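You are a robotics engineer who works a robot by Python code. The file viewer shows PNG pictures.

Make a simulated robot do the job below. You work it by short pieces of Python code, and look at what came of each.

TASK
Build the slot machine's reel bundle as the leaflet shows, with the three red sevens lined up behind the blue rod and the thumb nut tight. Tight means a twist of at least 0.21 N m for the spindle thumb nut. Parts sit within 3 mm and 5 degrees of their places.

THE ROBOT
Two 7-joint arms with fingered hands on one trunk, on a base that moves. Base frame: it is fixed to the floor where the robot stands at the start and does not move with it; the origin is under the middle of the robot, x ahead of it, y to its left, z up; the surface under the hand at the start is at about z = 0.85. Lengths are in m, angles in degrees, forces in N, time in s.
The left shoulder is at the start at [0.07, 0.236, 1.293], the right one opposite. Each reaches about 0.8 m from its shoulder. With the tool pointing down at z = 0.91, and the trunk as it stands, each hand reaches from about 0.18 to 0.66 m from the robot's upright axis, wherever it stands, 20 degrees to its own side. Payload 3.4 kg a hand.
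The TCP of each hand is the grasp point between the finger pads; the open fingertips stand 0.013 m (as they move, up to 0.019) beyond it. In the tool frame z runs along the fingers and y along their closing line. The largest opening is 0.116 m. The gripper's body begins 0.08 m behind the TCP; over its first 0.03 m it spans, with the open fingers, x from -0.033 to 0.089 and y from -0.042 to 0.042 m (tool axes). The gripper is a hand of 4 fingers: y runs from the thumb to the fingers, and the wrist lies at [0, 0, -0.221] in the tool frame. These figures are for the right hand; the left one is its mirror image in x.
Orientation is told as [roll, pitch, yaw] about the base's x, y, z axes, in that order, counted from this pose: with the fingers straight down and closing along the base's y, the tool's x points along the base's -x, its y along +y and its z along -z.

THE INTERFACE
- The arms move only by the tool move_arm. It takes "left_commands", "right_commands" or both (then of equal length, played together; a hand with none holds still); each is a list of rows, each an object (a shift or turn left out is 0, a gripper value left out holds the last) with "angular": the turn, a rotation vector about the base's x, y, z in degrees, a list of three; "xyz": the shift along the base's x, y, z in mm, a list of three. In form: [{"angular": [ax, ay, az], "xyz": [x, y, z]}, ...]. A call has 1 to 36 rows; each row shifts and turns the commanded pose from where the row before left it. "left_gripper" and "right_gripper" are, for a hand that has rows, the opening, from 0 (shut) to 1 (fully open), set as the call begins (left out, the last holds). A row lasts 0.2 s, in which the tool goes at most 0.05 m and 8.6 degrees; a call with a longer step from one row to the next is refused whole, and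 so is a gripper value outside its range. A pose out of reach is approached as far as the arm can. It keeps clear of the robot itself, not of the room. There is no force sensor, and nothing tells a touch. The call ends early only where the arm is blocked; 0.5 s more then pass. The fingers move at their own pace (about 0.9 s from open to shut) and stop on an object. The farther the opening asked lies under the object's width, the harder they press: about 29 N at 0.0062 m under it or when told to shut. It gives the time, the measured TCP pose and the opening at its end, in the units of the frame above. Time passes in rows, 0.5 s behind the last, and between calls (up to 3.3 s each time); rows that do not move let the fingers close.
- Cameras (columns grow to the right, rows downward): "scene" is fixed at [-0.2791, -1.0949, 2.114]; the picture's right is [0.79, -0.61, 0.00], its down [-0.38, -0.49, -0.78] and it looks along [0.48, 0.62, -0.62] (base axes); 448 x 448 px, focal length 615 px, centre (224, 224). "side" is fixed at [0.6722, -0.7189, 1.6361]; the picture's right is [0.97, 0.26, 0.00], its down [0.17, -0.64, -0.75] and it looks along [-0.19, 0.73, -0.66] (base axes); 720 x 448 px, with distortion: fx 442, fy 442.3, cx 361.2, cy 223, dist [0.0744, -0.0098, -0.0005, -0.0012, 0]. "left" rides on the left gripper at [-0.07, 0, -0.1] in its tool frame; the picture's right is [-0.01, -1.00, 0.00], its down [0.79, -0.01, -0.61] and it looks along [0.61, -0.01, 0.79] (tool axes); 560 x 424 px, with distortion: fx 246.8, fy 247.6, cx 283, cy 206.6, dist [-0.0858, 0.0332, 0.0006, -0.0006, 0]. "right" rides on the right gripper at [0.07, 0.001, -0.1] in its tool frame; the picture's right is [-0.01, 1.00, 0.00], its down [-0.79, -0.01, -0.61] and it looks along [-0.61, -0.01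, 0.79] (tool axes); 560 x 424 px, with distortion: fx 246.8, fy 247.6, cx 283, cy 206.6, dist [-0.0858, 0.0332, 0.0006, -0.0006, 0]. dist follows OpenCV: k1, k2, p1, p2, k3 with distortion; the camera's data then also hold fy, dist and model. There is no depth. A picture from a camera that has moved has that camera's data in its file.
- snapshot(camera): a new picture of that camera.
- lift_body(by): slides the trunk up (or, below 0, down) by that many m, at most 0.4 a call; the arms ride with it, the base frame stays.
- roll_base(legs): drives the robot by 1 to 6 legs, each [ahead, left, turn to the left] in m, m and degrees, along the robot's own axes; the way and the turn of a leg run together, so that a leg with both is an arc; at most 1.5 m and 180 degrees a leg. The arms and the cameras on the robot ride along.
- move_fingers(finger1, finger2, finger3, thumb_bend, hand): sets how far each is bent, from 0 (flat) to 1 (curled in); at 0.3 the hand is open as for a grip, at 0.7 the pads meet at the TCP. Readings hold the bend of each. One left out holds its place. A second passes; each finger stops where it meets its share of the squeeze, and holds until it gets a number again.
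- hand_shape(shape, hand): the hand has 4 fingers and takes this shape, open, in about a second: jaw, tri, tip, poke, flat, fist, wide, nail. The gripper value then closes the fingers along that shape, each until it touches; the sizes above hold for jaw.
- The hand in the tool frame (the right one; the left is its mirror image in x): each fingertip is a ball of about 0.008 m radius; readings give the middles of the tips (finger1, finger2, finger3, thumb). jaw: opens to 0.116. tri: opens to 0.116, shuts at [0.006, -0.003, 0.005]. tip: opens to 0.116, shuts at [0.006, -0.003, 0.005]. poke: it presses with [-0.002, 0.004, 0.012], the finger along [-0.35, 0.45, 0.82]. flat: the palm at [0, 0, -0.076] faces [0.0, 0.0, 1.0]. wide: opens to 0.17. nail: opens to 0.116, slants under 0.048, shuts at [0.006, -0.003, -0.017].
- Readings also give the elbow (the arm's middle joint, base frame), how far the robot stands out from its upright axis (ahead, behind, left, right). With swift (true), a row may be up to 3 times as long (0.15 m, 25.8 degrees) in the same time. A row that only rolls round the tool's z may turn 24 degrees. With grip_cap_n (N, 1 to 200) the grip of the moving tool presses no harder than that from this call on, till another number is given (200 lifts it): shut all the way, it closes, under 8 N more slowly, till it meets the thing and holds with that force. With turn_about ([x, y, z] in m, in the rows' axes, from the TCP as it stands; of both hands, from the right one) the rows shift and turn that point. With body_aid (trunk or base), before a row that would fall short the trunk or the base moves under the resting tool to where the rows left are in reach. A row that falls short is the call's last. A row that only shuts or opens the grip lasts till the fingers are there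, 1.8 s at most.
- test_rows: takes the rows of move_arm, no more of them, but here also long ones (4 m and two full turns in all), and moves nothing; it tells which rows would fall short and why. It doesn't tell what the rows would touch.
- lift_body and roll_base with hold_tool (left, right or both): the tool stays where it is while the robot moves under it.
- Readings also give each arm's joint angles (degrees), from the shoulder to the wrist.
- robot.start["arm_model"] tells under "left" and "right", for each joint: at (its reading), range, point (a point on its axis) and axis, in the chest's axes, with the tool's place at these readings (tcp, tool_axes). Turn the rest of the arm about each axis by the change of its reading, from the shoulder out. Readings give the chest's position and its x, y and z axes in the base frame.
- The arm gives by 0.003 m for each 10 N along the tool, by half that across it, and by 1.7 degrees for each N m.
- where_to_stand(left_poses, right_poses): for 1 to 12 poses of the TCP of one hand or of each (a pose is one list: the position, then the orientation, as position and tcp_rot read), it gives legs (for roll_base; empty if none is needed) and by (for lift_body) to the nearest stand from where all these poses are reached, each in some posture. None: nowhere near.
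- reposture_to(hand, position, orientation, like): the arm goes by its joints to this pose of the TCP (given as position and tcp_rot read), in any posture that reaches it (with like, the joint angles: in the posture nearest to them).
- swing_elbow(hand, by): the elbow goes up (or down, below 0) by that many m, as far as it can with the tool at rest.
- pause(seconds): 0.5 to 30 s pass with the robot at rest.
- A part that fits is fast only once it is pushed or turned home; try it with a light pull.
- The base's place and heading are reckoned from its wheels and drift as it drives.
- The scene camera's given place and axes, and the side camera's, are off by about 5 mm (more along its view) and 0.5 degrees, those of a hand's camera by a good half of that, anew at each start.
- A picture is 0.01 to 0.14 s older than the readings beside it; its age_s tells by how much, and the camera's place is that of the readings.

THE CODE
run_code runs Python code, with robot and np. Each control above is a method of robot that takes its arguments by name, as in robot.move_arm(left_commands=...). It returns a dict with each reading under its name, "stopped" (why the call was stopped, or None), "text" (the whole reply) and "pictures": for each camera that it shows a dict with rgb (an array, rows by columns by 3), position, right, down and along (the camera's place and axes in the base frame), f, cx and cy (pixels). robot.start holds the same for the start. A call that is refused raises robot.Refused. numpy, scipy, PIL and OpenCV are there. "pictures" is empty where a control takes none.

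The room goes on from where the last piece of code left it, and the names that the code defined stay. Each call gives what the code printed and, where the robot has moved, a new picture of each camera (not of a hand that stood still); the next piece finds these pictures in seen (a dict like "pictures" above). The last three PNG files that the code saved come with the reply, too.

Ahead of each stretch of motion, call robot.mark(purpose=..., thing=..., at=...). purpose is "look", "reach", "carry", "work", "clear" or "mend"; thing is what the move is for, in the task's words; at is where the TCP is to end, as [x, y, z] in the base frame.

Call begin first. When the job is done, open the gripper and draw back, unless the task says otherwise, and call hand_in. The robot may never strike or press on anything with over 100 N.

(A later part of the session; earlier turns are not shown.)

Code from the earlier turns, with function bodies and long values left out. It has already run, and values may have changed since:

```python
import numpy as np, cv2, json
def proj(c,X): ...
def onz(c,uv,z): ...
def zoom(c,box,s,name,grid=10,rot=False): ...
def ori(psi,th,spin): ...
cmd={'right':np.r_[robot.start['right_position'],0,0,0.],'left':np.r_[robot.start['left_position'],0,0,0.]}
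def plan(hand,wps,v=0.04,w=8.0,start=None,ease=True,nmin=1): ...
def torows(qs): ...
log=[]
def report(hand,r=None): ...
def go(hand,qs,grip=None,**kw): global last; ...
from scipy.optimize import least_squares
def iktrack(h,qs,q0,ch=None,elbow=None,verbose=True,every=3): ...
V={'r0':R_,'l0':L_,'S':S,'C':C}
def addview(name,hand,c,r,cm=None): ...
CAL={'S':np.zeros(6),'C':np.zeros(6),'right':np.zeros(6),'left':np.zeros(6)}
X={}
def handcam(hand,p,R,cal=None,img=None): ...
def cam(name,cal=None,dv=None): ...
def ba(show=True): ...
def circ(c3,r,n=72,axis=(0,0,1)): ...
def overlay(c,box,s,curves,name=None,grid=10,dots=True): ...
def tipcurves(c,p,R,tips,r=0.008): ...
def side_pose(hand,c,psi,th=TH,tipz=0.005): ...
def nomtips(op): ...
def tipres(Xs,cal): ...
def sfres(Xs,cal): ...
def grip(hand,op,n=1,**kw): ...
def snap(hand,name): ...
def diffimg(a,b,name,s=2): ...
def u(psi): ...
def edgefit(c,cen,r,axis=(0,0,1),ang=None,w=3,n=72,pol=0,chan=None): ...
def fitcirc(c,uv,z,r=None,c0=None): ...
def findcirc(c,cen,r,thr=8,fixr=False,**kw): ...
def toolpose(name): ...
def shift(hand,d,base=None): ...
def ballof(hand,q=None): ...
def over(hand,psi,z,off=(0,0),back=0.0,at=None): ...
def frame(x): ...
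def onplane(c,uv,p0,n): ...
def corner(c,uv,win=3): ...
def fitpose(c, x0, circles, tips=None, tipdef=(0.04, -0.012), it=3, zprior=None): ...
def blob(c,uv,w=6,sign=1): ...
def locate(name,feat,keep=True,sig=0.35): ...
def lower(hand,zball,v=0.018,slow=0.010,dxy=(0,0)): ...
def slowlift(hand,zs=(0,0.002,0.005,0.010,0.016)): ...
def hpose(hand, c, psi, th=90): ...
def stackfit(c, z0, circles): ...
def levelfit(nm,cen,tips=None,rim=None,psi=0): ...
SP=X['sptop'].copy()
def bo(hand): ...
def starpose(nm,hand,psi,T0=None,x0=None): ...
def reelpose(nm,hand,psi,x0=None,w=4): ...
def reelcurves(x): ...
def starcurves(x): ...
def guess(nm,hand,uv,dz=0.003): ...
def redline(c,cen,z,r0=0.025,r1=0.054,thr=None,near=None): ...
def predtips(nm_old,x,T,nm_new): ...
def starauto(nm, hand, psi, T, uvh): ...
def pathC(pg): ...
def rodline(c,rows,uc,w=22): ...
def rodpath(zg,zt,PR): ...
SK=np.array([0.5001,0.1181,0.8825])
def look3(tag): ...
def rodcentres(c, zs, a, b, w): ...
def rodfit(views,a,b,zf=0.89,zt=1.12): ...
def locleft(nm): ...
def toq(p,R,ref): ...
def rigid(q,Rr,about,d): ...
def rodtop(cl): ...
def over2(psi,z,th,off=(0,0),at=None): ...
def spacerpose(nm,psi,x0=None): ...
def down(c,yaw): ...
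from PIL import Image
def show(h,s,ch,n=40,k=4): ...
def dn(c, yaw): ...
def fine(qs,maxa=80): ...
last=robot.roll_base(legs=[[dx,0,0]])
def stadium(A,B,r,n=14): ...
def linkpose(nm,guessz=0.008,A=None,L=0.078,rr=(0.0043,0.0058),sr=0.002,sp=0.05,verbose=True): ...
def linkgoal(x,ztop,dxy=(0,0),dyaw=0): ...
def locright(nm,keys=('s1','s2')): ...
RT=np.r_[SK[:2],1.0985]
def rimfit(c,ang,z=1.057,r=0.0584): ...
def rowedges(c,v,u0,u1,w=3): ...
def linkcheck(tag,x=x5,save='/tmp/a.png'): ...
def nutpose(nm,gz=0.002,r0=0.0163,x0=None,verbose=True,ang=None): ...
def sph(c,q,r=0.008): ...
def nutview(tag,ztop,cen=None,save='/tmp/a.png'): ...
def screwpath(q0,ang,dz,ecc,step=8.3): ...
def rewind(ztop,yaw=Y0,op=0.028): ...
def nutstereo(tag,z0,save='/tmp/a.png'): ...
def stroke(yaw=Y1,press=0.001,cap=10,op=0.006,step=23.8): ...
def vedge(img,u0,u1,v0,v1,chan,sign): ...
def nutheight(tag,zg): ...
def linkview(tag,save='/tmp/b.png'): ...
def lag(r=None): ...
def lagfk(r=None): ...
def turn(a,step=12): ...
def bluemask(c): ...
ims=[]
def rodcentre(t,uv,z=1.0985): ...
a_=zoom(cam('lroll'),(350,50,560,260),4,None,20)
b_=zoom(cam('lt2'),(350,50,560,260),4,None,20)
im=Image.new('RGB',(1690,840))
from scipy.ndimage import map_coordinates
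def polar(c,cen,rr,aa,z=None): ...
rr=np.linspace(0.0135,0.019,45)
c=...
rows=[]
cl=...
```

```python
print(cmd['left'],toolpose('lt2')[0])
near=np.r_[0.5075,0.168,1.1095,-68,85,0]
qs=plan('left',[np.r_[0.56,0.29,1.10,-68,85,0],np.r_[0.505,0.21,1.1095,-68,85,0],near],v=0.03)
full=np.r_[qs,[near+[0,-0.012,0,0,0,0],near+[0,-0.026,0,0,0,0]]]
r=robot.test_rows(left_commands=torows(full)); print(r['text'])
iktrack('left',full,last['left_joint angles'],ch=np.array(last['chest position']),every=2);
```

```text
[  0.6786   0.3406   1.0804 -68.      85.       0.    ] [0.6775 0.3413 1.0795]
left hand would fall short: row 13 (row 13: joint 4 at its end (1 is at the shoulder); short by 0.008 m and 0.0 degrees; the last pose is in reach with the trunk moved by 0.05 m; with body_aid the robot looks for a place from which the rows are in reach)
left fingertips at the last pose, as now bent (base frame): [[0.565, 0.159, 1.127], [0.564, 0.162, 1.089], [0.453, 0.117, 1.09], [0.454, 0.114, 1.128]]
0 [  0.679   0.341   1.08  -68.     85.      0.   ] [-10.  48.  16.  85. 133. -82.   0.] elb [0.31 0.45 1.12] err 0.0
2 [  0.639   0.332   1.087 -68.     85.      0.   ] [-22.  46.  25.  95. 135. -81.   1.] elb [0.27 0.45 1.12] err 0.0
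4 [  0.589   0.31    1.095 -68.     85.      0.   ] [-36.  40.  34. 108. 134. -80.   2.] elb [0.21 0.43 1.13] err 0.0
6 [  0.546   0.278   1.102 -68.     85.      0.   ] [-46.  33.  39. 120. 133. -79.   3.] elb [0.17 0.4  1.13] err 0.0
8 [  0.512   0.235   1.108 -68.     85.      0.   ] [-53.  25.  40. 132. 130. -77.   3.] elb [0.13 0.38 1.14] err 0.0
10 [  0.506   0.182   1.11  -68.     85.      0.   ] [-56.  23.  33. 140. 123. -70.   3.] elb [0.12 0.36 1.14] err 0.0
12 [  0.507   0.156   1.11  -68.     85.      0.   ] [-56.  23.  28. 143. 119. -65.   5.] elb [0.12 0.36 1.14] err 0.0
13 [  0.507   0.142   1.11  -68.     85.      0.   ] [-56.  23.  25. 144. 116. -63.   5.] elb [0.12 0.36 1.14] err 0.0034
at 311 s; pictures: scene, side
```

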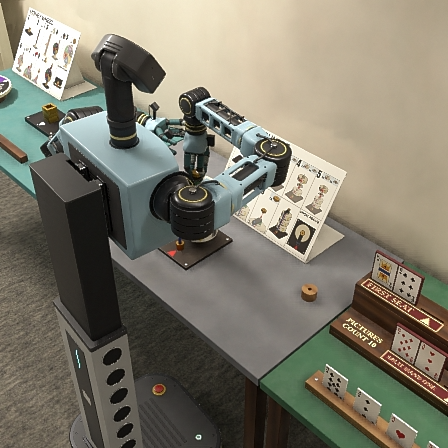

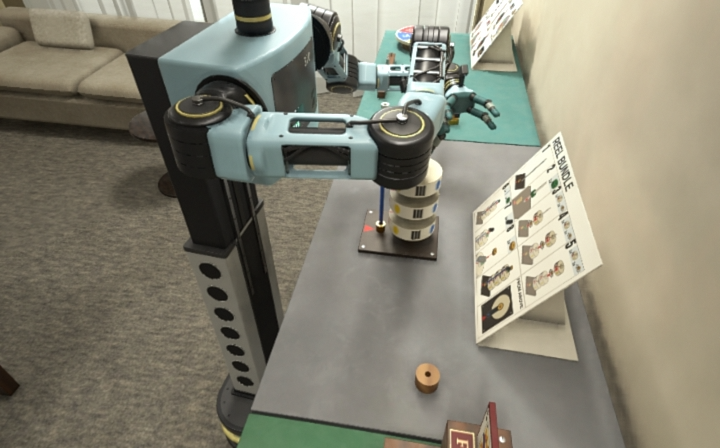

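```python
oL=np.array([-80,96,0.]); RL=ori(*oL); print(RL.round(3))
tipL=np.array([0.019,-0.008,0.015])
def lpose(y,x=0.5055,z=1.0895): return np.r_[np.array([x,y,z])-RL@tipL+[0.001,-0.0007,0.0009],oL]
near=lpose(0.153); print(near)
qs=plan('left',[np.r_[0.57,0.30,1.10,-74,90,0],lpose(0.20),near],v=0.03)
full=np.r_[qs,[lpose(0.14),lpose(0.122)]]
r=robot.test_rows(left_commands=torows(full)); print(r['text'])
iktrack('left',full,last['left_joint angles'],ch=np.array(last['chest position']),every=3);
```

```text
[[ 0.018  0.985  0.173]
 [-0.103  0.174 -0.979]
 [-0.995  0.     0.105]]
[  0.5114   0.1703   1.1077 -80.      96.       0.    ]
every row is in reach
left fingertips at the last pose, as now bent (base frame): [[0.571, 0.148, 1.126], [0.571, 0.144, 1.089], [0.453, 0.122, 1.089], [0.453, 0.126, 1.127]]
0 [  0.679   0.341   1.08  -68.     85.      0.   ] [-10.  48.  16.  85. 133. -82.   0.] elb [0.31 0.45 1.12] err 0.0
3 [  0.614   0.324   1.093 -71.106  87.455   0.   ] [-26.  44.  28.  98. 137. -85.   0.] elb [0.25 0.44 1.12] err 0.0
6 [  0.547   0.281   1.103 -76.084  92.007   0.   ] [-38.  36.  33. 111. 138. -88.  -1.] elb [0.2  0.42 1.12] err 0.0
9 [  0.511   0.211   1.108 -80.     96.      0.   ] [-43.  30.  27. 122. 136. -84.  -2.] elb [0.17 0.39 1.11] err 0.0
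12 [  0.511   0.157   1.108 -80.     96.      0.   ] [-43.  28.  20. 129. 129. -77.  -1.] elb [0.17 0.38 1.11] err 0.0
13 [  0.511   0.139   1.108 -80.     96.      0.   ] [-42.  27.  16. 131. 127. -74.  -1.] elb [0.17 0.37 1.11] err 0.0
at 311 s; pictures: scene, side
```

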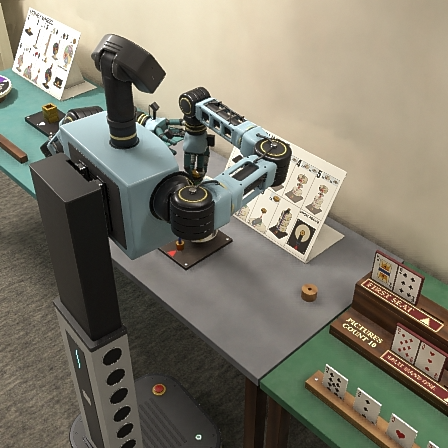

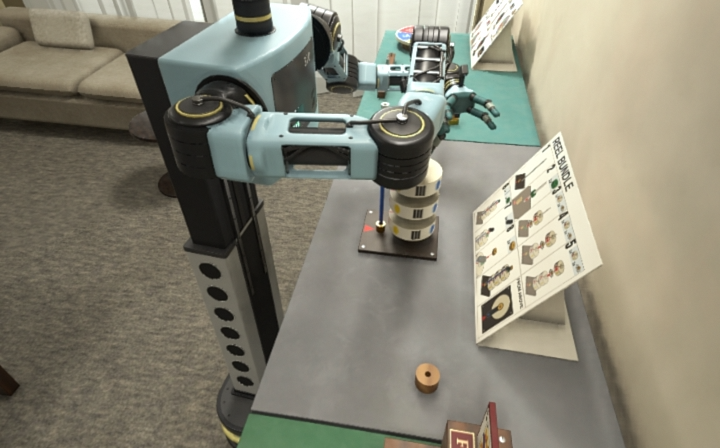

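```python
robot.mark(purpose='mend',thing='tie strap',at=[float(v) for v in lpose(0.130)[:3]])
go('left',qs,grip=0.002/0.116); report('right'); print('LAG',lag(),lagfk())
c,cl,cs=look3('m1')
st=stadium(np.r_[SP[:2],1.093],np.r_[SP[:2]+0.078*u(176.6)[:2],1.093],0.0133)
pl,Rl=toolpose('lm1'); tl=pl+np.array(last['left_fingertips'])@Rl.T; print(tl)
a_=overlay(c,(60,0,330,200),3,[st,np.concatenate([sph(c,q) for q in tl])],grid=20)
b_=overlay(cl,(150,100,420,300),3,[st,st-[0,0,0.008]],grid=20)
im=Image.new('RGB',(1630,600)); im.paste(Image.fromarray(a_),(0,0)); im.paste(Image.fromarray(b_),(820,0)); im.save('/tmp/a.png')
```

```text
stopped None t 313.8 | pos [0.5108 0.1718 1.1066] err mm [-0.6  1.5 -1.1] rot err [-0.05  0.31  0.28]
 open 0.0255 bend [0.6, 0.6, 0.6, 0.63] tips [[-0.0184, 0.0233, 0.005], [0.0191, 0.0234, 0.0056], [0.0196, -0.023, 0.0046], [-0.0188, -0.0189, 0.0048]]
 joints [-43.1, 26.7, 23.7, 129.0, 130.8, -79.6, 0.6] elbow [0.1636, 0.3683, 1.1014] chest [0.2435, 0.0035, 1.2934]
stopped None t 313.8 | pos [0.578  0.1258 1.1101] err mm [-0.3  1.  -0.2] rot err [-0.25  0.31  0.6 ]
 open 0.008 bend [0.71, 0.68, 0.7, 0.68] tips [[0.0186, 0.0076, 0.0029], [-0.0186, 0.0115, 0.0038], [-0.0183, -0.0094, 0.0021], [0.0188, -0.0089, 0.0028]]
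 joints [88.5, -6.0, -82.0, 90.2, 88.7, -98.3, 56.6] elbow [0.5811, -0.181, 1.2891] chest [0.2435, 0.0035, 1.2934]
LAG 0.599997563049789 0.4158338761279425
[[0.5351 0.1724 1.1258]
 [0.5358 0.1679 1.0886]
 [0.49   0.1606 1.0882]
 [0.4935 0.1651 1.1264]]
at 314 s; pictures: scene, left, side, a.png
```

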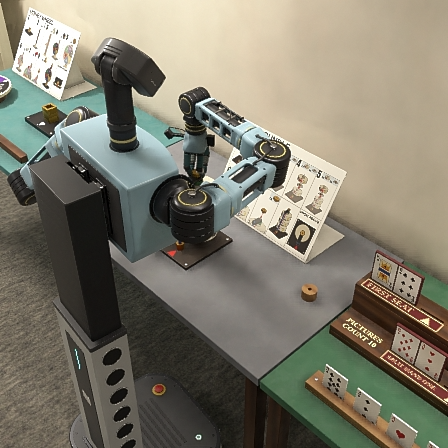

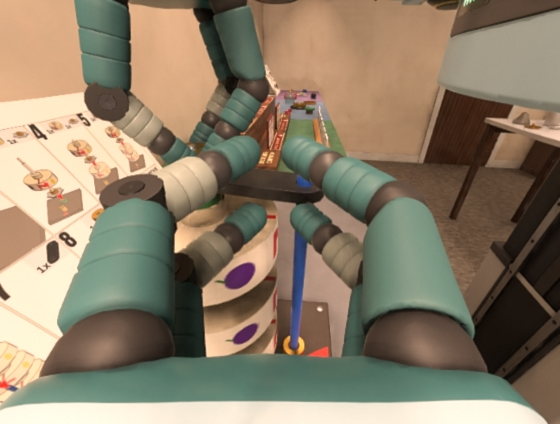

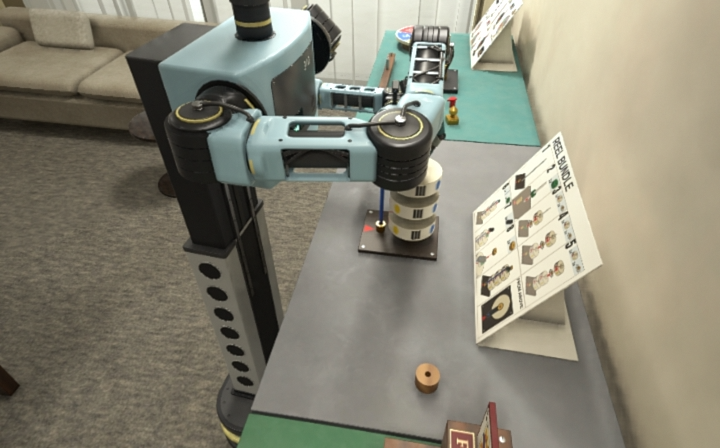

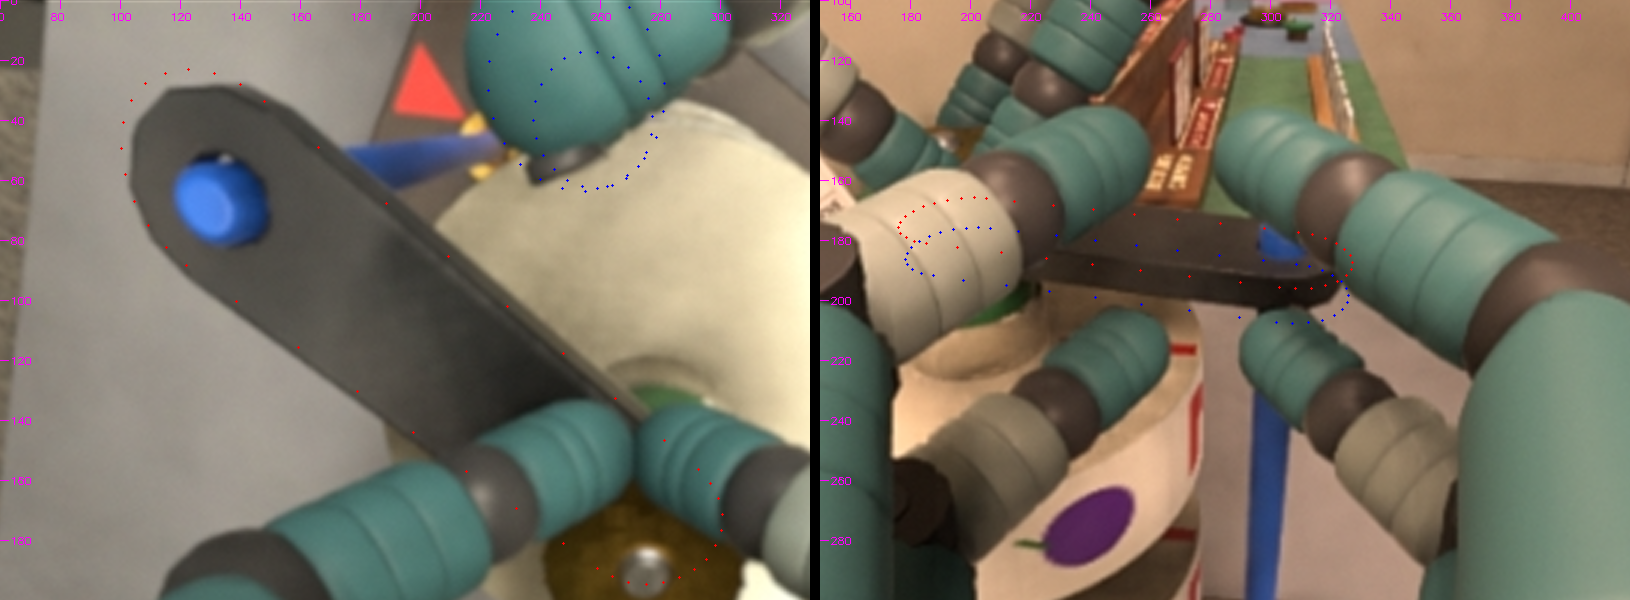

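```python
r=robot.snapshot(camera='left'); print(r['text'])
for i,(h,q,rr_) in enumerate(log):
    if h=='left': print(i,rr_['clock'],rr_['left_opening'],end=' | ')
c,cl,cs=look3('m2')
cl=locate('lm2',{'socket':(294,344.5),'s1':blob(cl,(319,309),3)},keep=False)
overlay(cl,(200,120,360,370),4,[st,st-[0,0,0.008],np.r_[circ(X['socket'],0.012,24),[X['s1']]],circ(np.r_[SP[:2],1.057],0.058,90)],'/tmp/a.png',grid=20);
```

```text
taken
34 91.8 0.0479 | 35 93.4 0.0201 | 36 94.9 0.0203 | 37 100.6 0.0202 | 38 101.9 0.0202 | 39 103.8 0.0202 | 40 106.3 0.0198 | 41 108.7 0.0542 | 42 110.0 0.0537 | 43 112.7 0.0537 | 44 113.9 0.0537 | 45 115.4 0.0247 | 46 116.9 0.0252 | 47 120.9 0.0255 | 48 123.4 0.0252 | 49 126.2 0.0252 | 50 129.6 0.0497 | 51 130.9 0.0491 | 52 134.0 0.0492 | 53 135.8 0.0492 | 54 137.9 0.0199 | 55 139.3 0.0211 | 56 143.6 0.0204 | 57 146.0 0.0204 | 58 148.2 0.0204 | 59 150.3 0.0536 | 60 151.2 0.0535 | 61 155.3 0.0537 | 62 156.5 0.0537 | 63 158.7 0.026 | 64 160.2 0.0272 | 65 165.9 0.0269 | 66 168.6 0.0269 | 67 170.4 0.0269 | 68 172.5 0.0554 | 69 173.7 0.0559 | 70 177.5 0.1036 | 121 313.8 0.0255 | located lm2 [-1.39  1.48 -0.26] [ 0.05  0.11 -0.05] res [-0.3  0.8  0.7 -0.6]
at 314 s; pictures: a.png
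```

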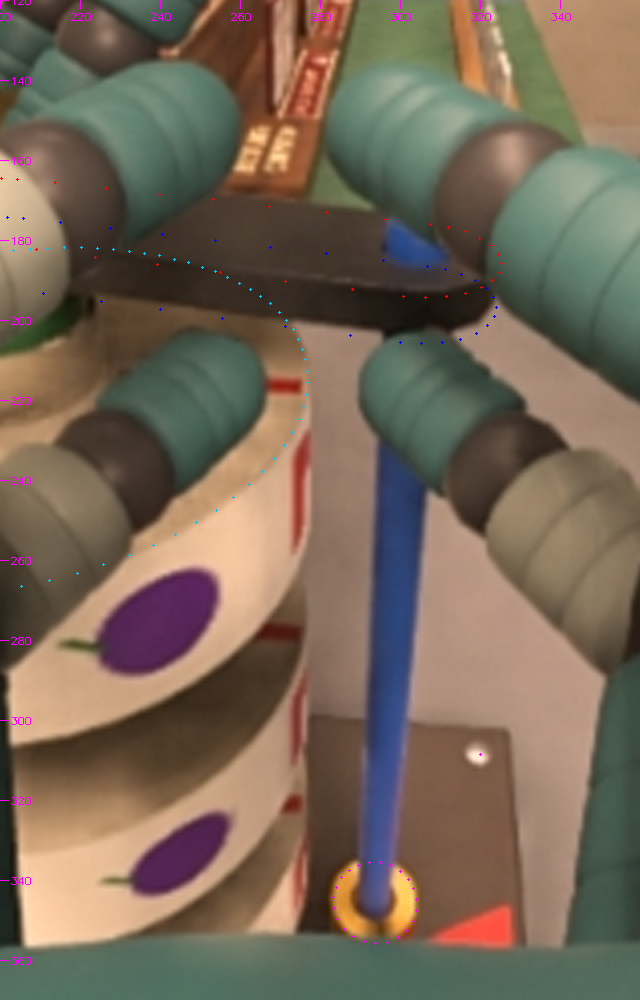

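```python
def rodnow(t):
    c=cam('r'+t); m=bluemask(c); img=c['rgb'].astype(float)
    k=(m>0.2)&(img[:,:,2]>215); k[150:]=False; k[:,170:]=False
    yy,xx=np.nonzero(k); uv=(xx.mean(),yy.mean()); return np.round(uv,1),k.sum(),rodcentre(t,uv)[1:]
print(rodnow('t2'),rodnow('m2'))
q0=cmd['left'].copy()
go('left',np.array([q0]+[shift('left',[0.003,-y,0.0003],q0) for y in (0.004,0.008,0.0105,0.013,0.0155,0.018)])); report('right'); print('LAG',lag(),lagfk())
c,cl,cs=look3('m3'); print(rodnow('m3'))
nom=stadium(np.r_[SP[:2],1.093],np.r_[SK[:2],1.093],0.0133)
def mview(t):
    c=cam('r'+t); cl=cam('l'+t)
    a_=overlay(c,(60,0,330,200),3,[nom,circ(RT,0.005,24)],grid=20); b_=overlay(cl,(150,100,420,300),3,[nom,nom-[0,0,0.008]],grid=20)
    im=Image.new('RGB',(1630,600)); im.paste(Image.fromarray(a_),(0,0)); im.paste(Image.fromarray(b_),(820,0)); im.save('/tmp/a.png')
mview('m3')
```

```text
(array([129.4,  63.5]), np.int64(322), (array([ 0.5, 12.2]), np.float64(176.7), np.float64(77.6))) (array([129. ,  67.2]), np.int64(321), (array([ 1. , 11.8]), np.float64(177.0), np.float64(77.1)))
stopped None t 316.1 | pos [0.5129 0.1572 1.1071] err mm [-1.5  4.9 -0.9] rot err [0.15 0.31 0.39]
 open 0.0002 bend [0.71, 0.72, 0.72, 0.7] tips [[-0.0194, 0.007, 0.0041], [0.0182, 0.0043, 0.004], [0.0189, -0.0055, 0.0022], [-0.0188, -0.0025, 0.0035]]
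 joints [-42.3, 26.5, 20.9, 130.6, 128.4, -76.9, 1.4] elbow [0.1696, 0.3672, 1.0979] chest [0.2431, 0.006, 1.2932]
stopped None t 316.1 | pos [0.5781 0.1262 1.11  ] err mm [-0.2  1.4 -0.3] rot err [-0.33  0.25  0.6 ]
 open 0.0079 bend [0.71, 0.69, 0.7, 0.68] tips [[0.0187, 0.0058, 0.003], [-0.0186, 0.0115, 0.0038], [-0.0186, -0.0096, 0.0031], [0.0198, -0.0079, 0.0028]]
 joints [88.5, -5.7, -82.0, 90.4, 88.7, -98.3, 56.6] elbow [0.5795, -0.1796, 1.2893] chest [0.2431, 0.006, 1.2932]
LAG 0.599648344892342 0.313809436476218
(array([127.4,  68.9]), np.int64(256), (array([ 0.8, 11. ]), np.float64(177.6), np.float64(77.2)))
at 316 s; pictures: scene, left, side, a.png
```

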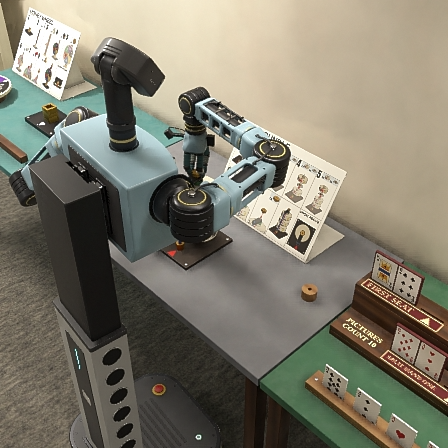

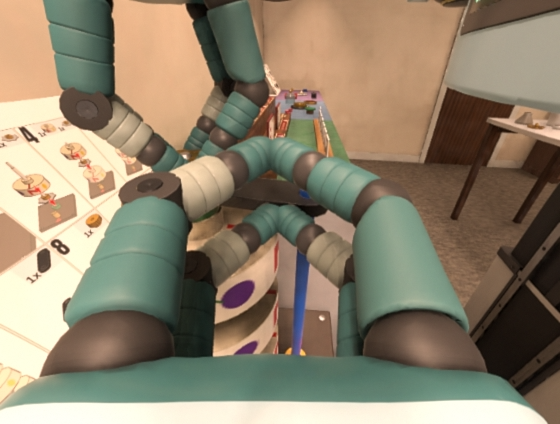

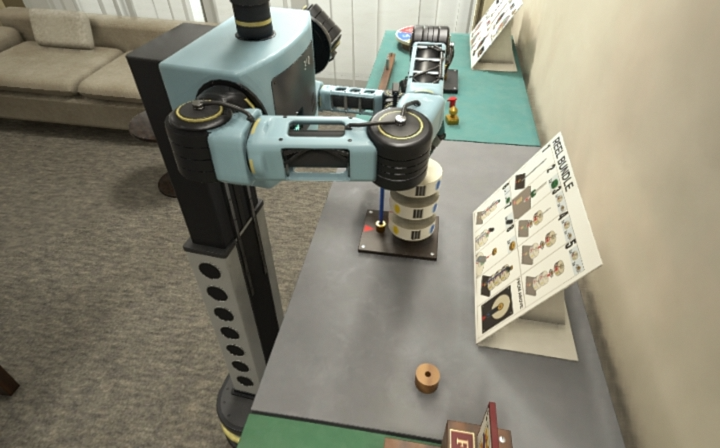

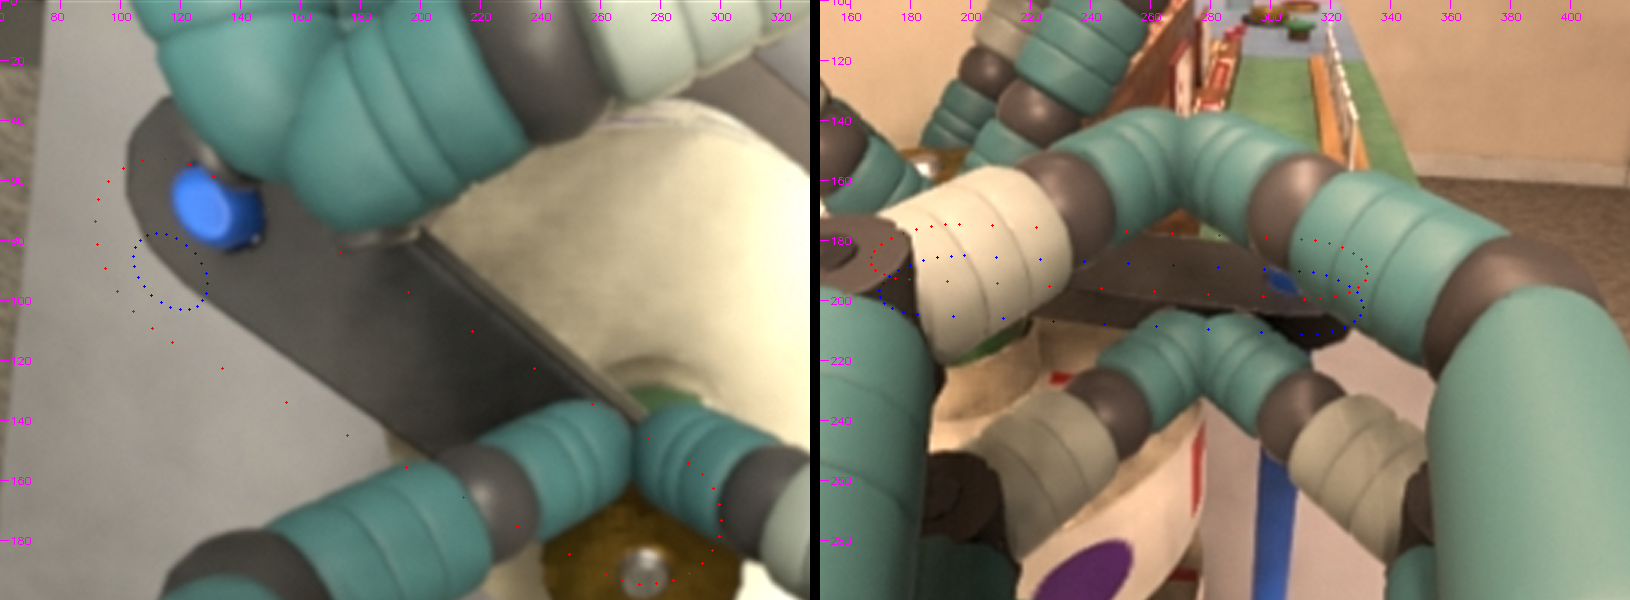

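```python
robot.mark(purpose='mend',thing='thumb nut',at=[float(v) for v in cmd['right'][:3]])
turn(+16,step=6); report('left'); print('LAG',lag(),lagfk())
c,cl,cs=look3('m4'); print(rodnow('m4')); mview('m4')
```

```text
stopped None t 317.2 | pos [0.5783 0.1273 1.1108] err mm [0.  2.5 0.5] rot err [-0.47  0.21 -0.4 ]
 open 0.007 bend [0.7, 0.7, 0.68, 0.69] tips [[0.0192, 0.0086, 0.0028], [-0.0189, 0.0083, 0.0041], [-0.0186, -0.0106, 0.0041], [0.02, -0.0063, 0.0022]]
 joints [88.4, -5.9, -81.8, 90.3, 88.5, -98.5, 41.5] elbow [0.5798, -0.1756, 1.2905] chest [0.2427, 0.0065, 1.2943]
stopped None t 317.2 | pos [0.5139 0.1558 1.1062] err mm [-0.5  3.5 -1.8] rot err [0.44 0.41 0.28]
 open 0.0002 bend [0.71, 0.72, 0.72, 0.7] tips [[-0.0194, 0.007, 0.0041], [0.0182, 0.0043, 0.004], [0.0189, -0.0055, 0.0022], [-0.0188, -0.0025, 0.0035]]
 joints [-42.4, 26.5, 20.9, 130.8, 128.3, -76.8, 1.5] elbow [0.1696, 0.3672, 1.0979] chest [0.2427, 0.0065, 1.2943]
LAG -0.400433692290154 -0.5190035255359285
(array([149.1,  26.8]), np.int64(352), (array([-0.3,  9.5]), np.float64(178.7), np.float64(78.3)))
at 317 s; pictures: scene, right, side, a.png
```

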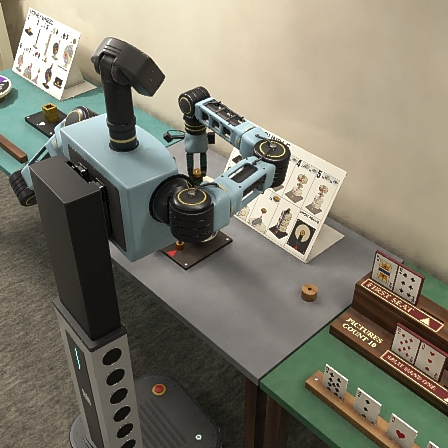

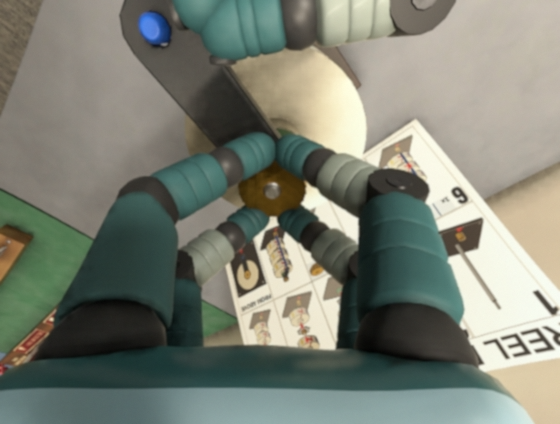

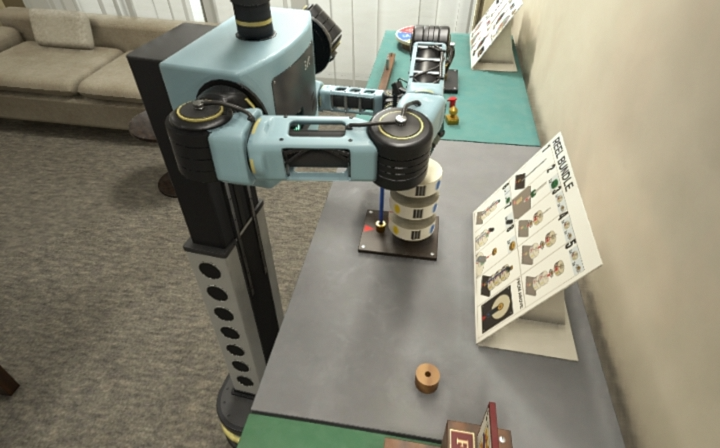

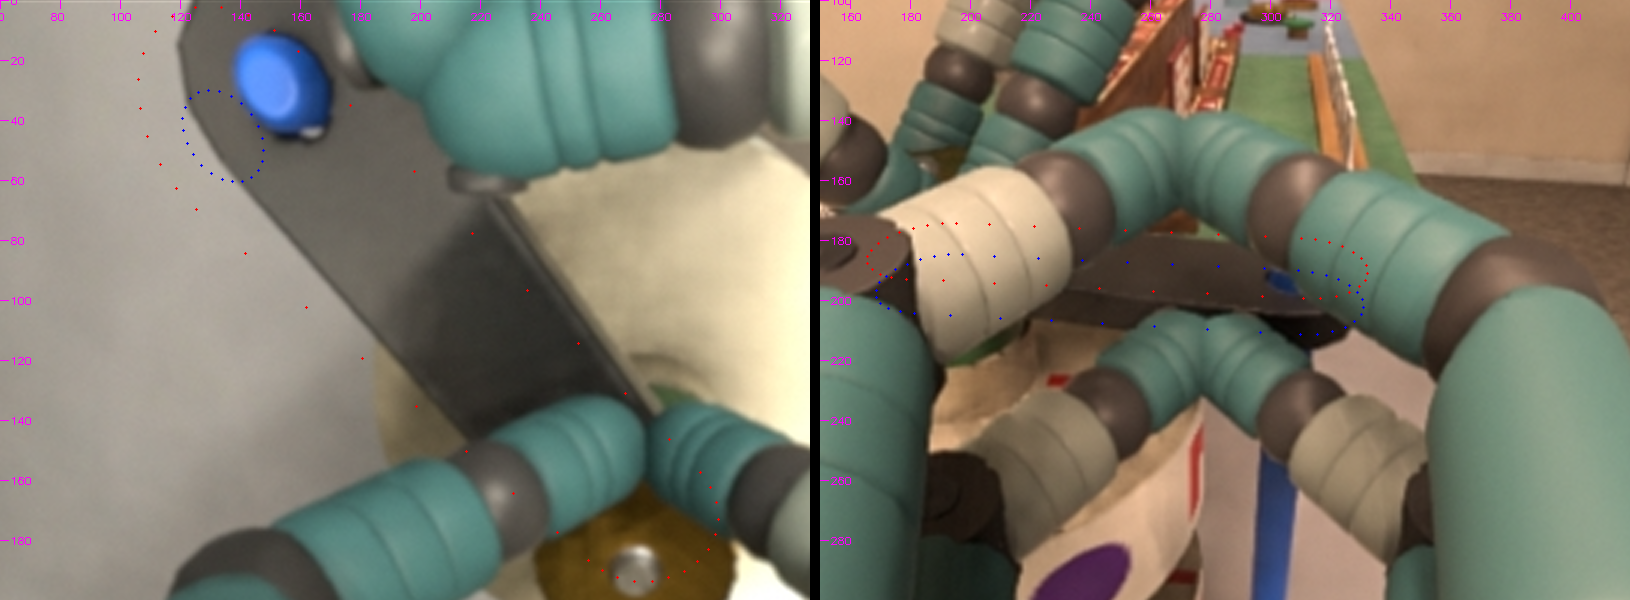

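```python
def go2(ql,qr,**kw):
    global last
    last=robot.move_arm(left_commands=torows(ql),right_commands=torows(qr),**kw)
    cmd['left']=ql[-1].copy(); cmd['right']=qr[-1].copy(); log.append(('both',None,last))
    if last['stopped']: print(last['text'])
    report('left'); report('right'); print('LAG',lag(),lagfk())
def rodleft(t):
    cl=cam('l'+t); m=bluemask(cl); return m
n=6; s=np.linspace(0,1,n+1)
qr=np.array([cmd['right']+np.r_[0,0,0,35*t,0,0] for t in s])
ql=np.array([shift('left',[-0.005*min(1,2*t),-0.005*max(0,2*t-1),0.0005*t]) for t in s])
robot.mark(purpose='mend',thing='tie strap',at=[float(v) for v in ql[-1][:3]])
go2(ql,qr)
c,cl,cs=look3('m5')
a_=overlay(c,(170,0,380,200),4,[nom,circ(RT,0.005,24)],grid=20); b_=overlay(cl,(150,100,420,300),3,[nom,nom-[0,0,0.008]],grid=20)
im=Image.new('RGB',(1660,800)); im.paste(Image.fromarray(a_),(0,0)); im.paste(Image.fromarray(b_),(850,0)); im.save('/tmp/a.png')
```

```text
stopped None t 319.1 | pos [0.5102 0.1546 1.1068] err mm [ 0.8  7.3 -1.7] rot err [0.35 0.31 0.69]
 open 0.0002 bend [0.71, 0.72, 0.72, 0.7] tips [[-0.0194, 0.007, 0.0041], [0.0194, 0.0049, 0.0041], [0.0195, -0.0041, 0.0031], [-0.0188, -0.0025, 0.0035]]
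 joints [-43.7, 25.8, 20.9, 132.0, 127.7, -76.4, 1.1] elbow [0.1625, 0.3679, 1.0986] chest [0.2437, 0.0073, 1.2933]
stopped None t 319.1 | pos [0.5803 0.1282 1.1097] err mm [ 2.   3.4 -0.6] rot err [-0.3  0.1 -0.6]
 open 0.0055 bend [0.67, 0.73, 0.67, 0.75] tips [[0.0192, 0.0121, 0.0044], [-0.019, 0.0026, 0.0015], [-0.0194, -0.0118, 0.0045], [0.0215, -0.0053, 0.0019]]
 joints [88.0, -5.6, -81.5, 90.8, 88.0, -98.7, 6.8] elbow [0.5812, -0.1819, 1.2867] chest [0.2437, 0.0073, 1.2933]
LAG -0.5997366775201464 -0.7082223126284256
at 319 s; pictures: scene, right, left, side, a.png
```

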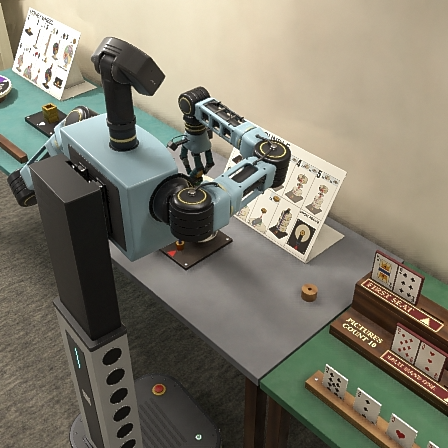

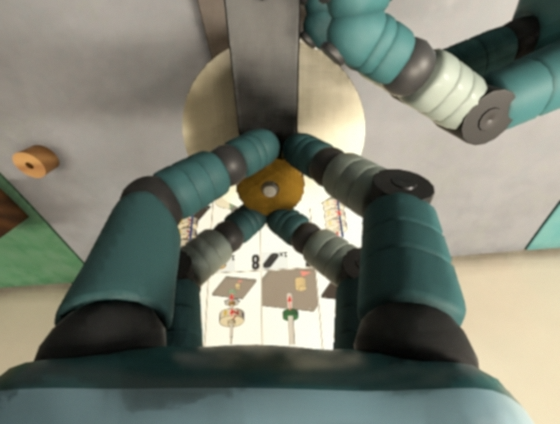

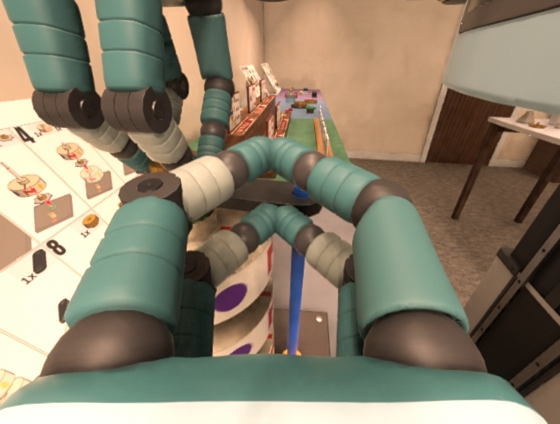

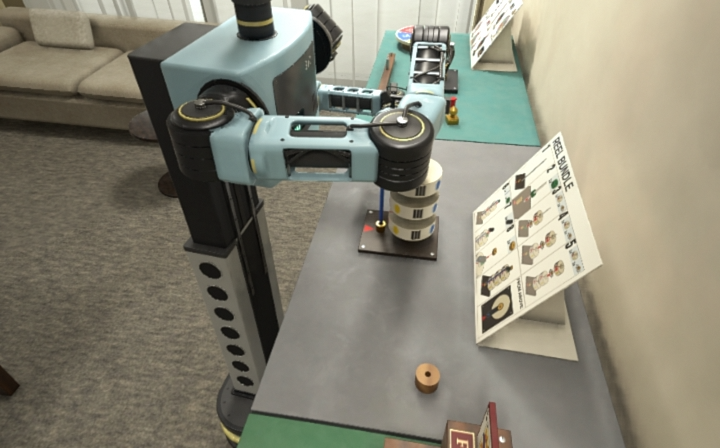

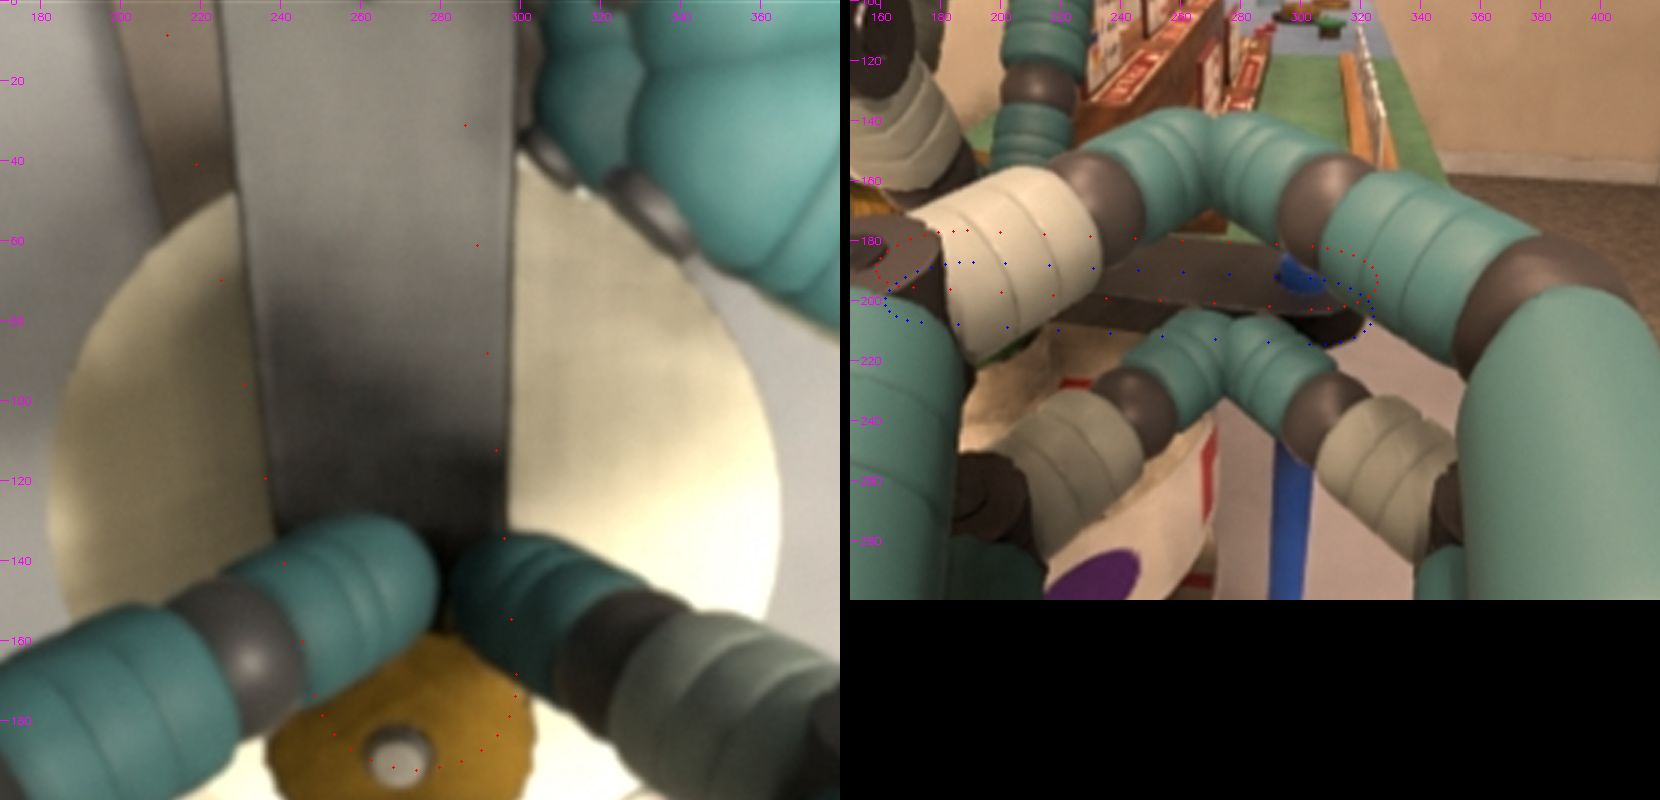

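```python
rows=[]
for t,uv0 in (('t1',(273,190)),('t2',(274.5,189.7)),('m2',(275,190)),('m3',(274,190)),('m4',(272,189.5)),('m5',(269.5,189))):
    c=cam('r'+t); p,R=toolpose('r'+t); yaw=np.degrees(np.arctan2(R[1,0],R[0,0]))%360
    cen=onz(c,[uv0],1.1093)[0]
    o=polar(c,cen,rr,yaw+np.arange(-180,180,0.25)); o=255*(np.clip(o,0,255)/255)**0.6
    o=cv2.resize(o.astype(np.uint8),None,fx=1,fy=3); cv2.putText(o,t+' %.1f'%yaw,(5,15),0,0.6,(255,0,0),2)
    for a0 in np.arange(-360,720,15):
        xx=int((a0-yaw+180)*4)
        if 0<=xx<1440: cv2.line(o,(xx,105),(xx,135),(255,0,255),1)
    rows.append(o)
Image.fromarray(np.concatenate(rows)).save('/tmp/a.png')
def linkang(t,rows_=(10,30,60,90,120)):
    c=cam('r'+t); g=c['rgb'].astype(float).mean(2)
    return g
c=cam('rm5'); mids=[]
for v,u0,u1 in ((50,230,299),(70,232,298),(90,234,298),(110,236,297),(125,238,297)):
    e=rowedges(c,v,u0,u1); P=onz(c,[(e[0],v),(e[1],v)],1.093); mids.append(P.mean(0))
mids=np.array(mids); d=mids[0]-mids[-1]; print(mids,np.degrees(np.arctan2(d[1],d[0]))%360)
```

```text
[[0.5231 0.1242 1.093 ]
 [0.5304 0.1243 1.093 ]
 [0.5383 0.1242 1.093 ]
 [0.5468 0.124  1.093 ]
 [0.5536 0.1238 1.093 ]] 179.15099684271962
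at 319 s; pictures: a.png
```

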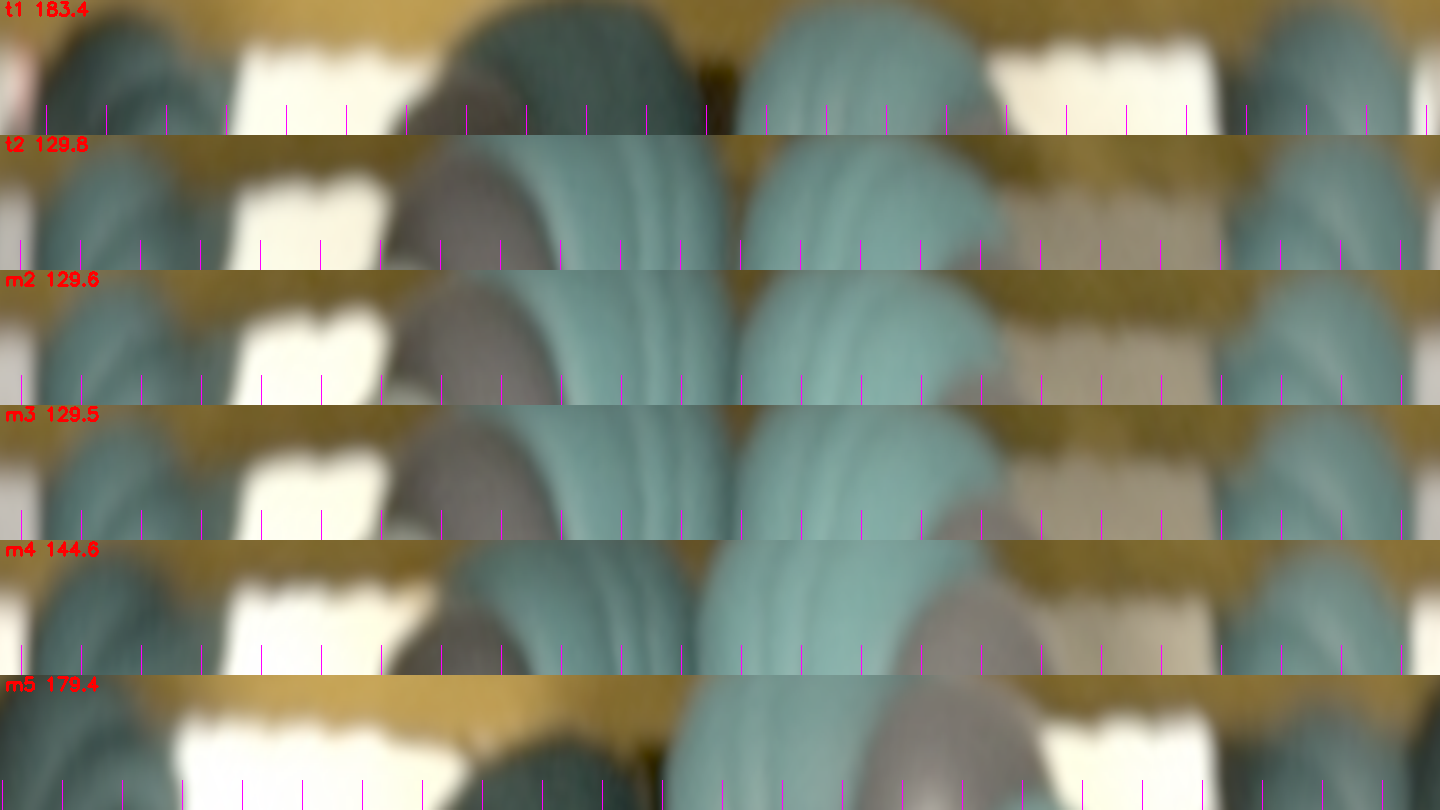

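```python
def unwrapL(cl,r,aa,zz):
    A,Z=np.meshgrid(np.radians(aa),zz)
    q=proj(cl,np.c_[SP[0]+r*np.cos(A.ravel()),SP[1]+r*np.sin(A.ravel()),Z.ravel()])
    return np.stack([map_coordinates(cl['rgb'][:,:,k].astype(float),[q[:,1],q[:,0]],order=3) for k in range(3)],-1).reshape(A.shape+(3,))
def zedge(cl,r,aa,z0,chan,sign,w=0.0022):
    zz=np.linspace(z0+w,z0-w,89); g=(unwrapL(cl,r,aa,zz)@np.array(chan,float)).mean(1); d=sign*np.diff(g); ww=np.maximum(d-0.3*d.max(),0)
    return ww@((zz[1:]+zz[:-1])/2)/ww.sum()
base=toolpose('ln5')
for t,zt in (('n10',1.1146),('n12',1.1135),('n13',1.1112),('n14',1.1101),('t0',1.1097),('t1',1.1095),('t2',1.1093)):
    cl=handcam('left',base[0],base[1],CAL['left'],V['l'+t]['rgb'])
    ref=zedge(cl,0.0158,np.arange(55,105,1.),1.0735,(1,0,0),1)
    a1=zedge(cl,0.0159,np.arange(58,80,1.),zt-0.0098,(1,0.5,0),-1)
    a2=zedge(cl,0.0159,np.arange(80,100,1.),zt-0.0098,(1,0.5,0),-1)
    a3=zedge(cl,0.0159,np.arange(60,95,1.),zt+0.0003,(0,0,1),-1)
    print(t,'ref',round(ref*1000,2),'head bottom',round((a1-ref)*1000,2),round((a2-ref)*1000,2),'top',round((a3-ref)*1000,2))
```

```text
n10 ref 1071.9 head bottom 32.89 32.77 top 43.95
n12 ref 1071.86 head bottom 31.56 31.45 top 41.88
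n13 ref 1071.88 head bottom 29.38 29.47 top 39.98
n14 ref 1071.89 head bottom 28.13 28.1 top 38.73
t0 ref 1072.0 head bottom 27.14 28.03 top 37.65
t1 ref 1071.95 head bottom 27.57 27.49 top 39.73
t2 ref 1071.97 head bottom 27.45 27.5 top 36.64
at 319 s; pictures: none, as the robot has not moved
```

```python
def linkdir(t,a0,rng=(0.030,0.070),verbose=True,zt=1.093):
    c=cam('r'+t); out=[]; E=[]
    for sg in (1,-1):
        a_=u(a0); n_=sg*np.cross([0,0,1.],a_)
        facing=(c['position'][:2]-(SP[:2]+0.05*a_[:2]+0.0133*n_[:2]))@n_[:2]>0
        z=zt-0.008 if facing else zt
        pts=[]
        for s_ in np.arange(rng[0],rng[1],0.002):
            ww=np.linspace(0.0133-0.005,0.0133+0.005,61)
            P=np.r_[SP[:2],z]+s_*a_+np.outer(ww,n_); q=proj(c,P)
            if q[:,1].min()<1: continue
            col=np.stack([map_coordinates(c['rgb'][:,:,k].astype(float),[q[:,1],q[:,0]],order=1) for k in range(3)],-1)
            if ((col[:,1]-col[:,0])>8).any() or ((col[:,2]-col[:,0])>25).any(): continue
            d=np.diff(col.sum(1)); w=np.maximum(d-0.5*d.max(),0)
            if d.max()<6: continue
            pts.append((s_,(w@((ww[1:]+ww[:-1])/2))/w.sum()))
        pts=np.array(pts)
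        if len(pts)>=5:
            f=least_squares(lambda x:(x[0]+x[1]*(pts[:,0]-0.05)-pts[:,1])/0.0001,[0.0133,0],loss='soft_l1',x_scale=[1e-3,1e-2])
            out.append((sg,round(a0+sg*np.degrees(f.x[1]),2),round(f.x[0]*1000,2),len(pts)))
    if verbose: print(t,a0,[tuple(float(v) for v in o) for o in out])
    return out
for t,a0 in (('t0',180),('t1',179),('t2',177),('m1',177),('m2',177),('m3',178),('m4',179),('m5',180)): linkdir(t,a0,rng=(0.024,0.076))
for t in ('t1','t2','m2','m3','m4','m5'):
    c=cam('r'+t); uv0={'t1':(273,190),'t2':(274.5,189.7),'m2':(275,190),'m3':(274,190),'m4':(272,189.5),'m5':(269.5,189)}[t]
    print(t,'nut centre',np.round((onz(c,[uv0],1.1093)[0][:2]-SP[:2])*1000,1),'reel',np.round((rimfit(c,np.degrees(np.arctan2(*toolpose('r'+t)[1][1::-1,0]))+np.r_[np.arange(-75,-40,2),np.arange(40,75,2)],r=0.058)[0][:2]-SP[:2])*1000,1))
```

```text
t0 180 [(1.0, 178.96, 14.55, 22.0), (-1.0, 178.37, 13.26, 19.0)]
t1 179 [(1.0, 178.17, 14.6, 15.0), (-1.0, 177.43, 13.35, 25.0)]
t2 177 [(1.0, 176.0, 14.88, 20.0), (-1.0, 175.91, 12.77, 21.0)]
m1 177 [(1.0, 176.54, 14.71, 19.0), (-1.0, 176.45, 12.84, 21.0)]
m2 177 [(1.0, 176.55, 14.73, 19.0), (-1.0, 176.49, 12.81, 21.0)]
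m3 178 [(1.0, 177.21, 14.57, 18.0), (-1.0, 177.09, 12.92, 16.0)]
m4 179 [(1.0, 178.34, 14.97, 24.0), (-1.0, 177.12, 12.38, 14.0)]
m5 180 [(1.0, 179.47, 15.93, 21.0), (-1.0, 179.24, 12.19, 17.0)]
t1 nut centre [-0.2 -0.7] reel [ 0.1 -0.7]
t2 nut centre [-0.3 -0. ] reel [-0.3 -1. ]
m2 nut centre [0.1 0.7] reel [ 0.4 -0.5]
m3 nut centre [-0.3  0.5] reel [ 0.2 -1. ]
m4 nut centre [-0.3 -0.1] reel [-0.  -0.7]
m5 nut centre [ 0.4 -1.4] reel [ 0.8 -1.6]
at 319 s; pictures: none, as the robot has not moved
```

```python
robot.mark(purpose='mend',thing='thumb nut',at=[float(v) for v in cmd['right'][:3]])
# left eases off while the right fingers open and wind to the new start
q0=cmd['right'].copy(); l0=cmd['left'].copy()
qr=np.array([q0,q0,q0]+[np.r_[q0[:3],y,0,180] for y in (158,136,115)])
ql=np.array([l0,shift('left',[0,0.003,0]),shift('left',[0,0.0052,0])]+[shift('left',[0,0.0052,0])]*3)
go2(ql,qr,right_gripper=0.027/0.116)
c,cl,cs=look3('m6'); linkdir('m6',179,rng=(0.024,0.076))
p,R=toolpose('rm6'); print(p)
a_=overlay(c,(60,0,330,250),3,[nom,circ(RT,0.005,24),circ(np.r_[SP[:2],1.1093],0.0158,48)],grid=20); b_=overlay(cl,(150,50,420,300),3,[nom,nom-[0,0,0.008]],grid=20)
im=Image.new('RGB',(1630,750)); im.paste(Image.fromarray(a_),(0,0)); im.paste(Image.fromarray(b_),(820,0)); im.save('/tmp/a.png')
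```

```text
stopped None t 320.7 | pos [0.5103 0.1557 1.1075] err mm [ 0.9  3.2 -1. ] rot err [0.25 0.33 0.39]
 open 0.0002 bend [0.71, 0.72, 0.72, 0.7] tips [[-0.0194, 0.007, 0.0041], [0.0184, 0.0037, 0.0043], [0.0195, -0.0041, 0.0031], [-0.0188, -0.0025, 0.0035]]
 joints [-43.9, 26.7, 21.2, 131.3, 128.9, -76.5, 0.5] elbow [0.1607, 0.3716, 1.102] chest [0.2422, 0.0045, 1.2931]
stopped None t 320.7 | pos [0.5793 0.1252 1.1127] err mm [1.  0.4 2.4] rot err [-0.22  0.23 -0.  ]
 open 0.0268 bend [0.6, 0.61, 0.61, 0.6] tips [[0.0185, 0.0213, 0.0048], [-0.0183, 0.022, 0.0048], [-0.0193, -0.0212, 0.0048], [0.018, -0.0224, 0.0053]]
 joints [87.7, -5.9, -81.2, 90.2, 87.9, -99.1, 70.9] elbow [0.5798, -0.1774, 1.2873] chest [0.2422, 0.0045, 1.2931]
LAG -0.00026179938777551456 -0.12732861441154983
m6 179 [(1.0, 178.48, 15.26, 9.0), (-1.0, 178.21, 12.26, 18.0)]
[0.5789 0.1252 1.1108]
at 321 s; pictures: scene, right, side, a.png
```

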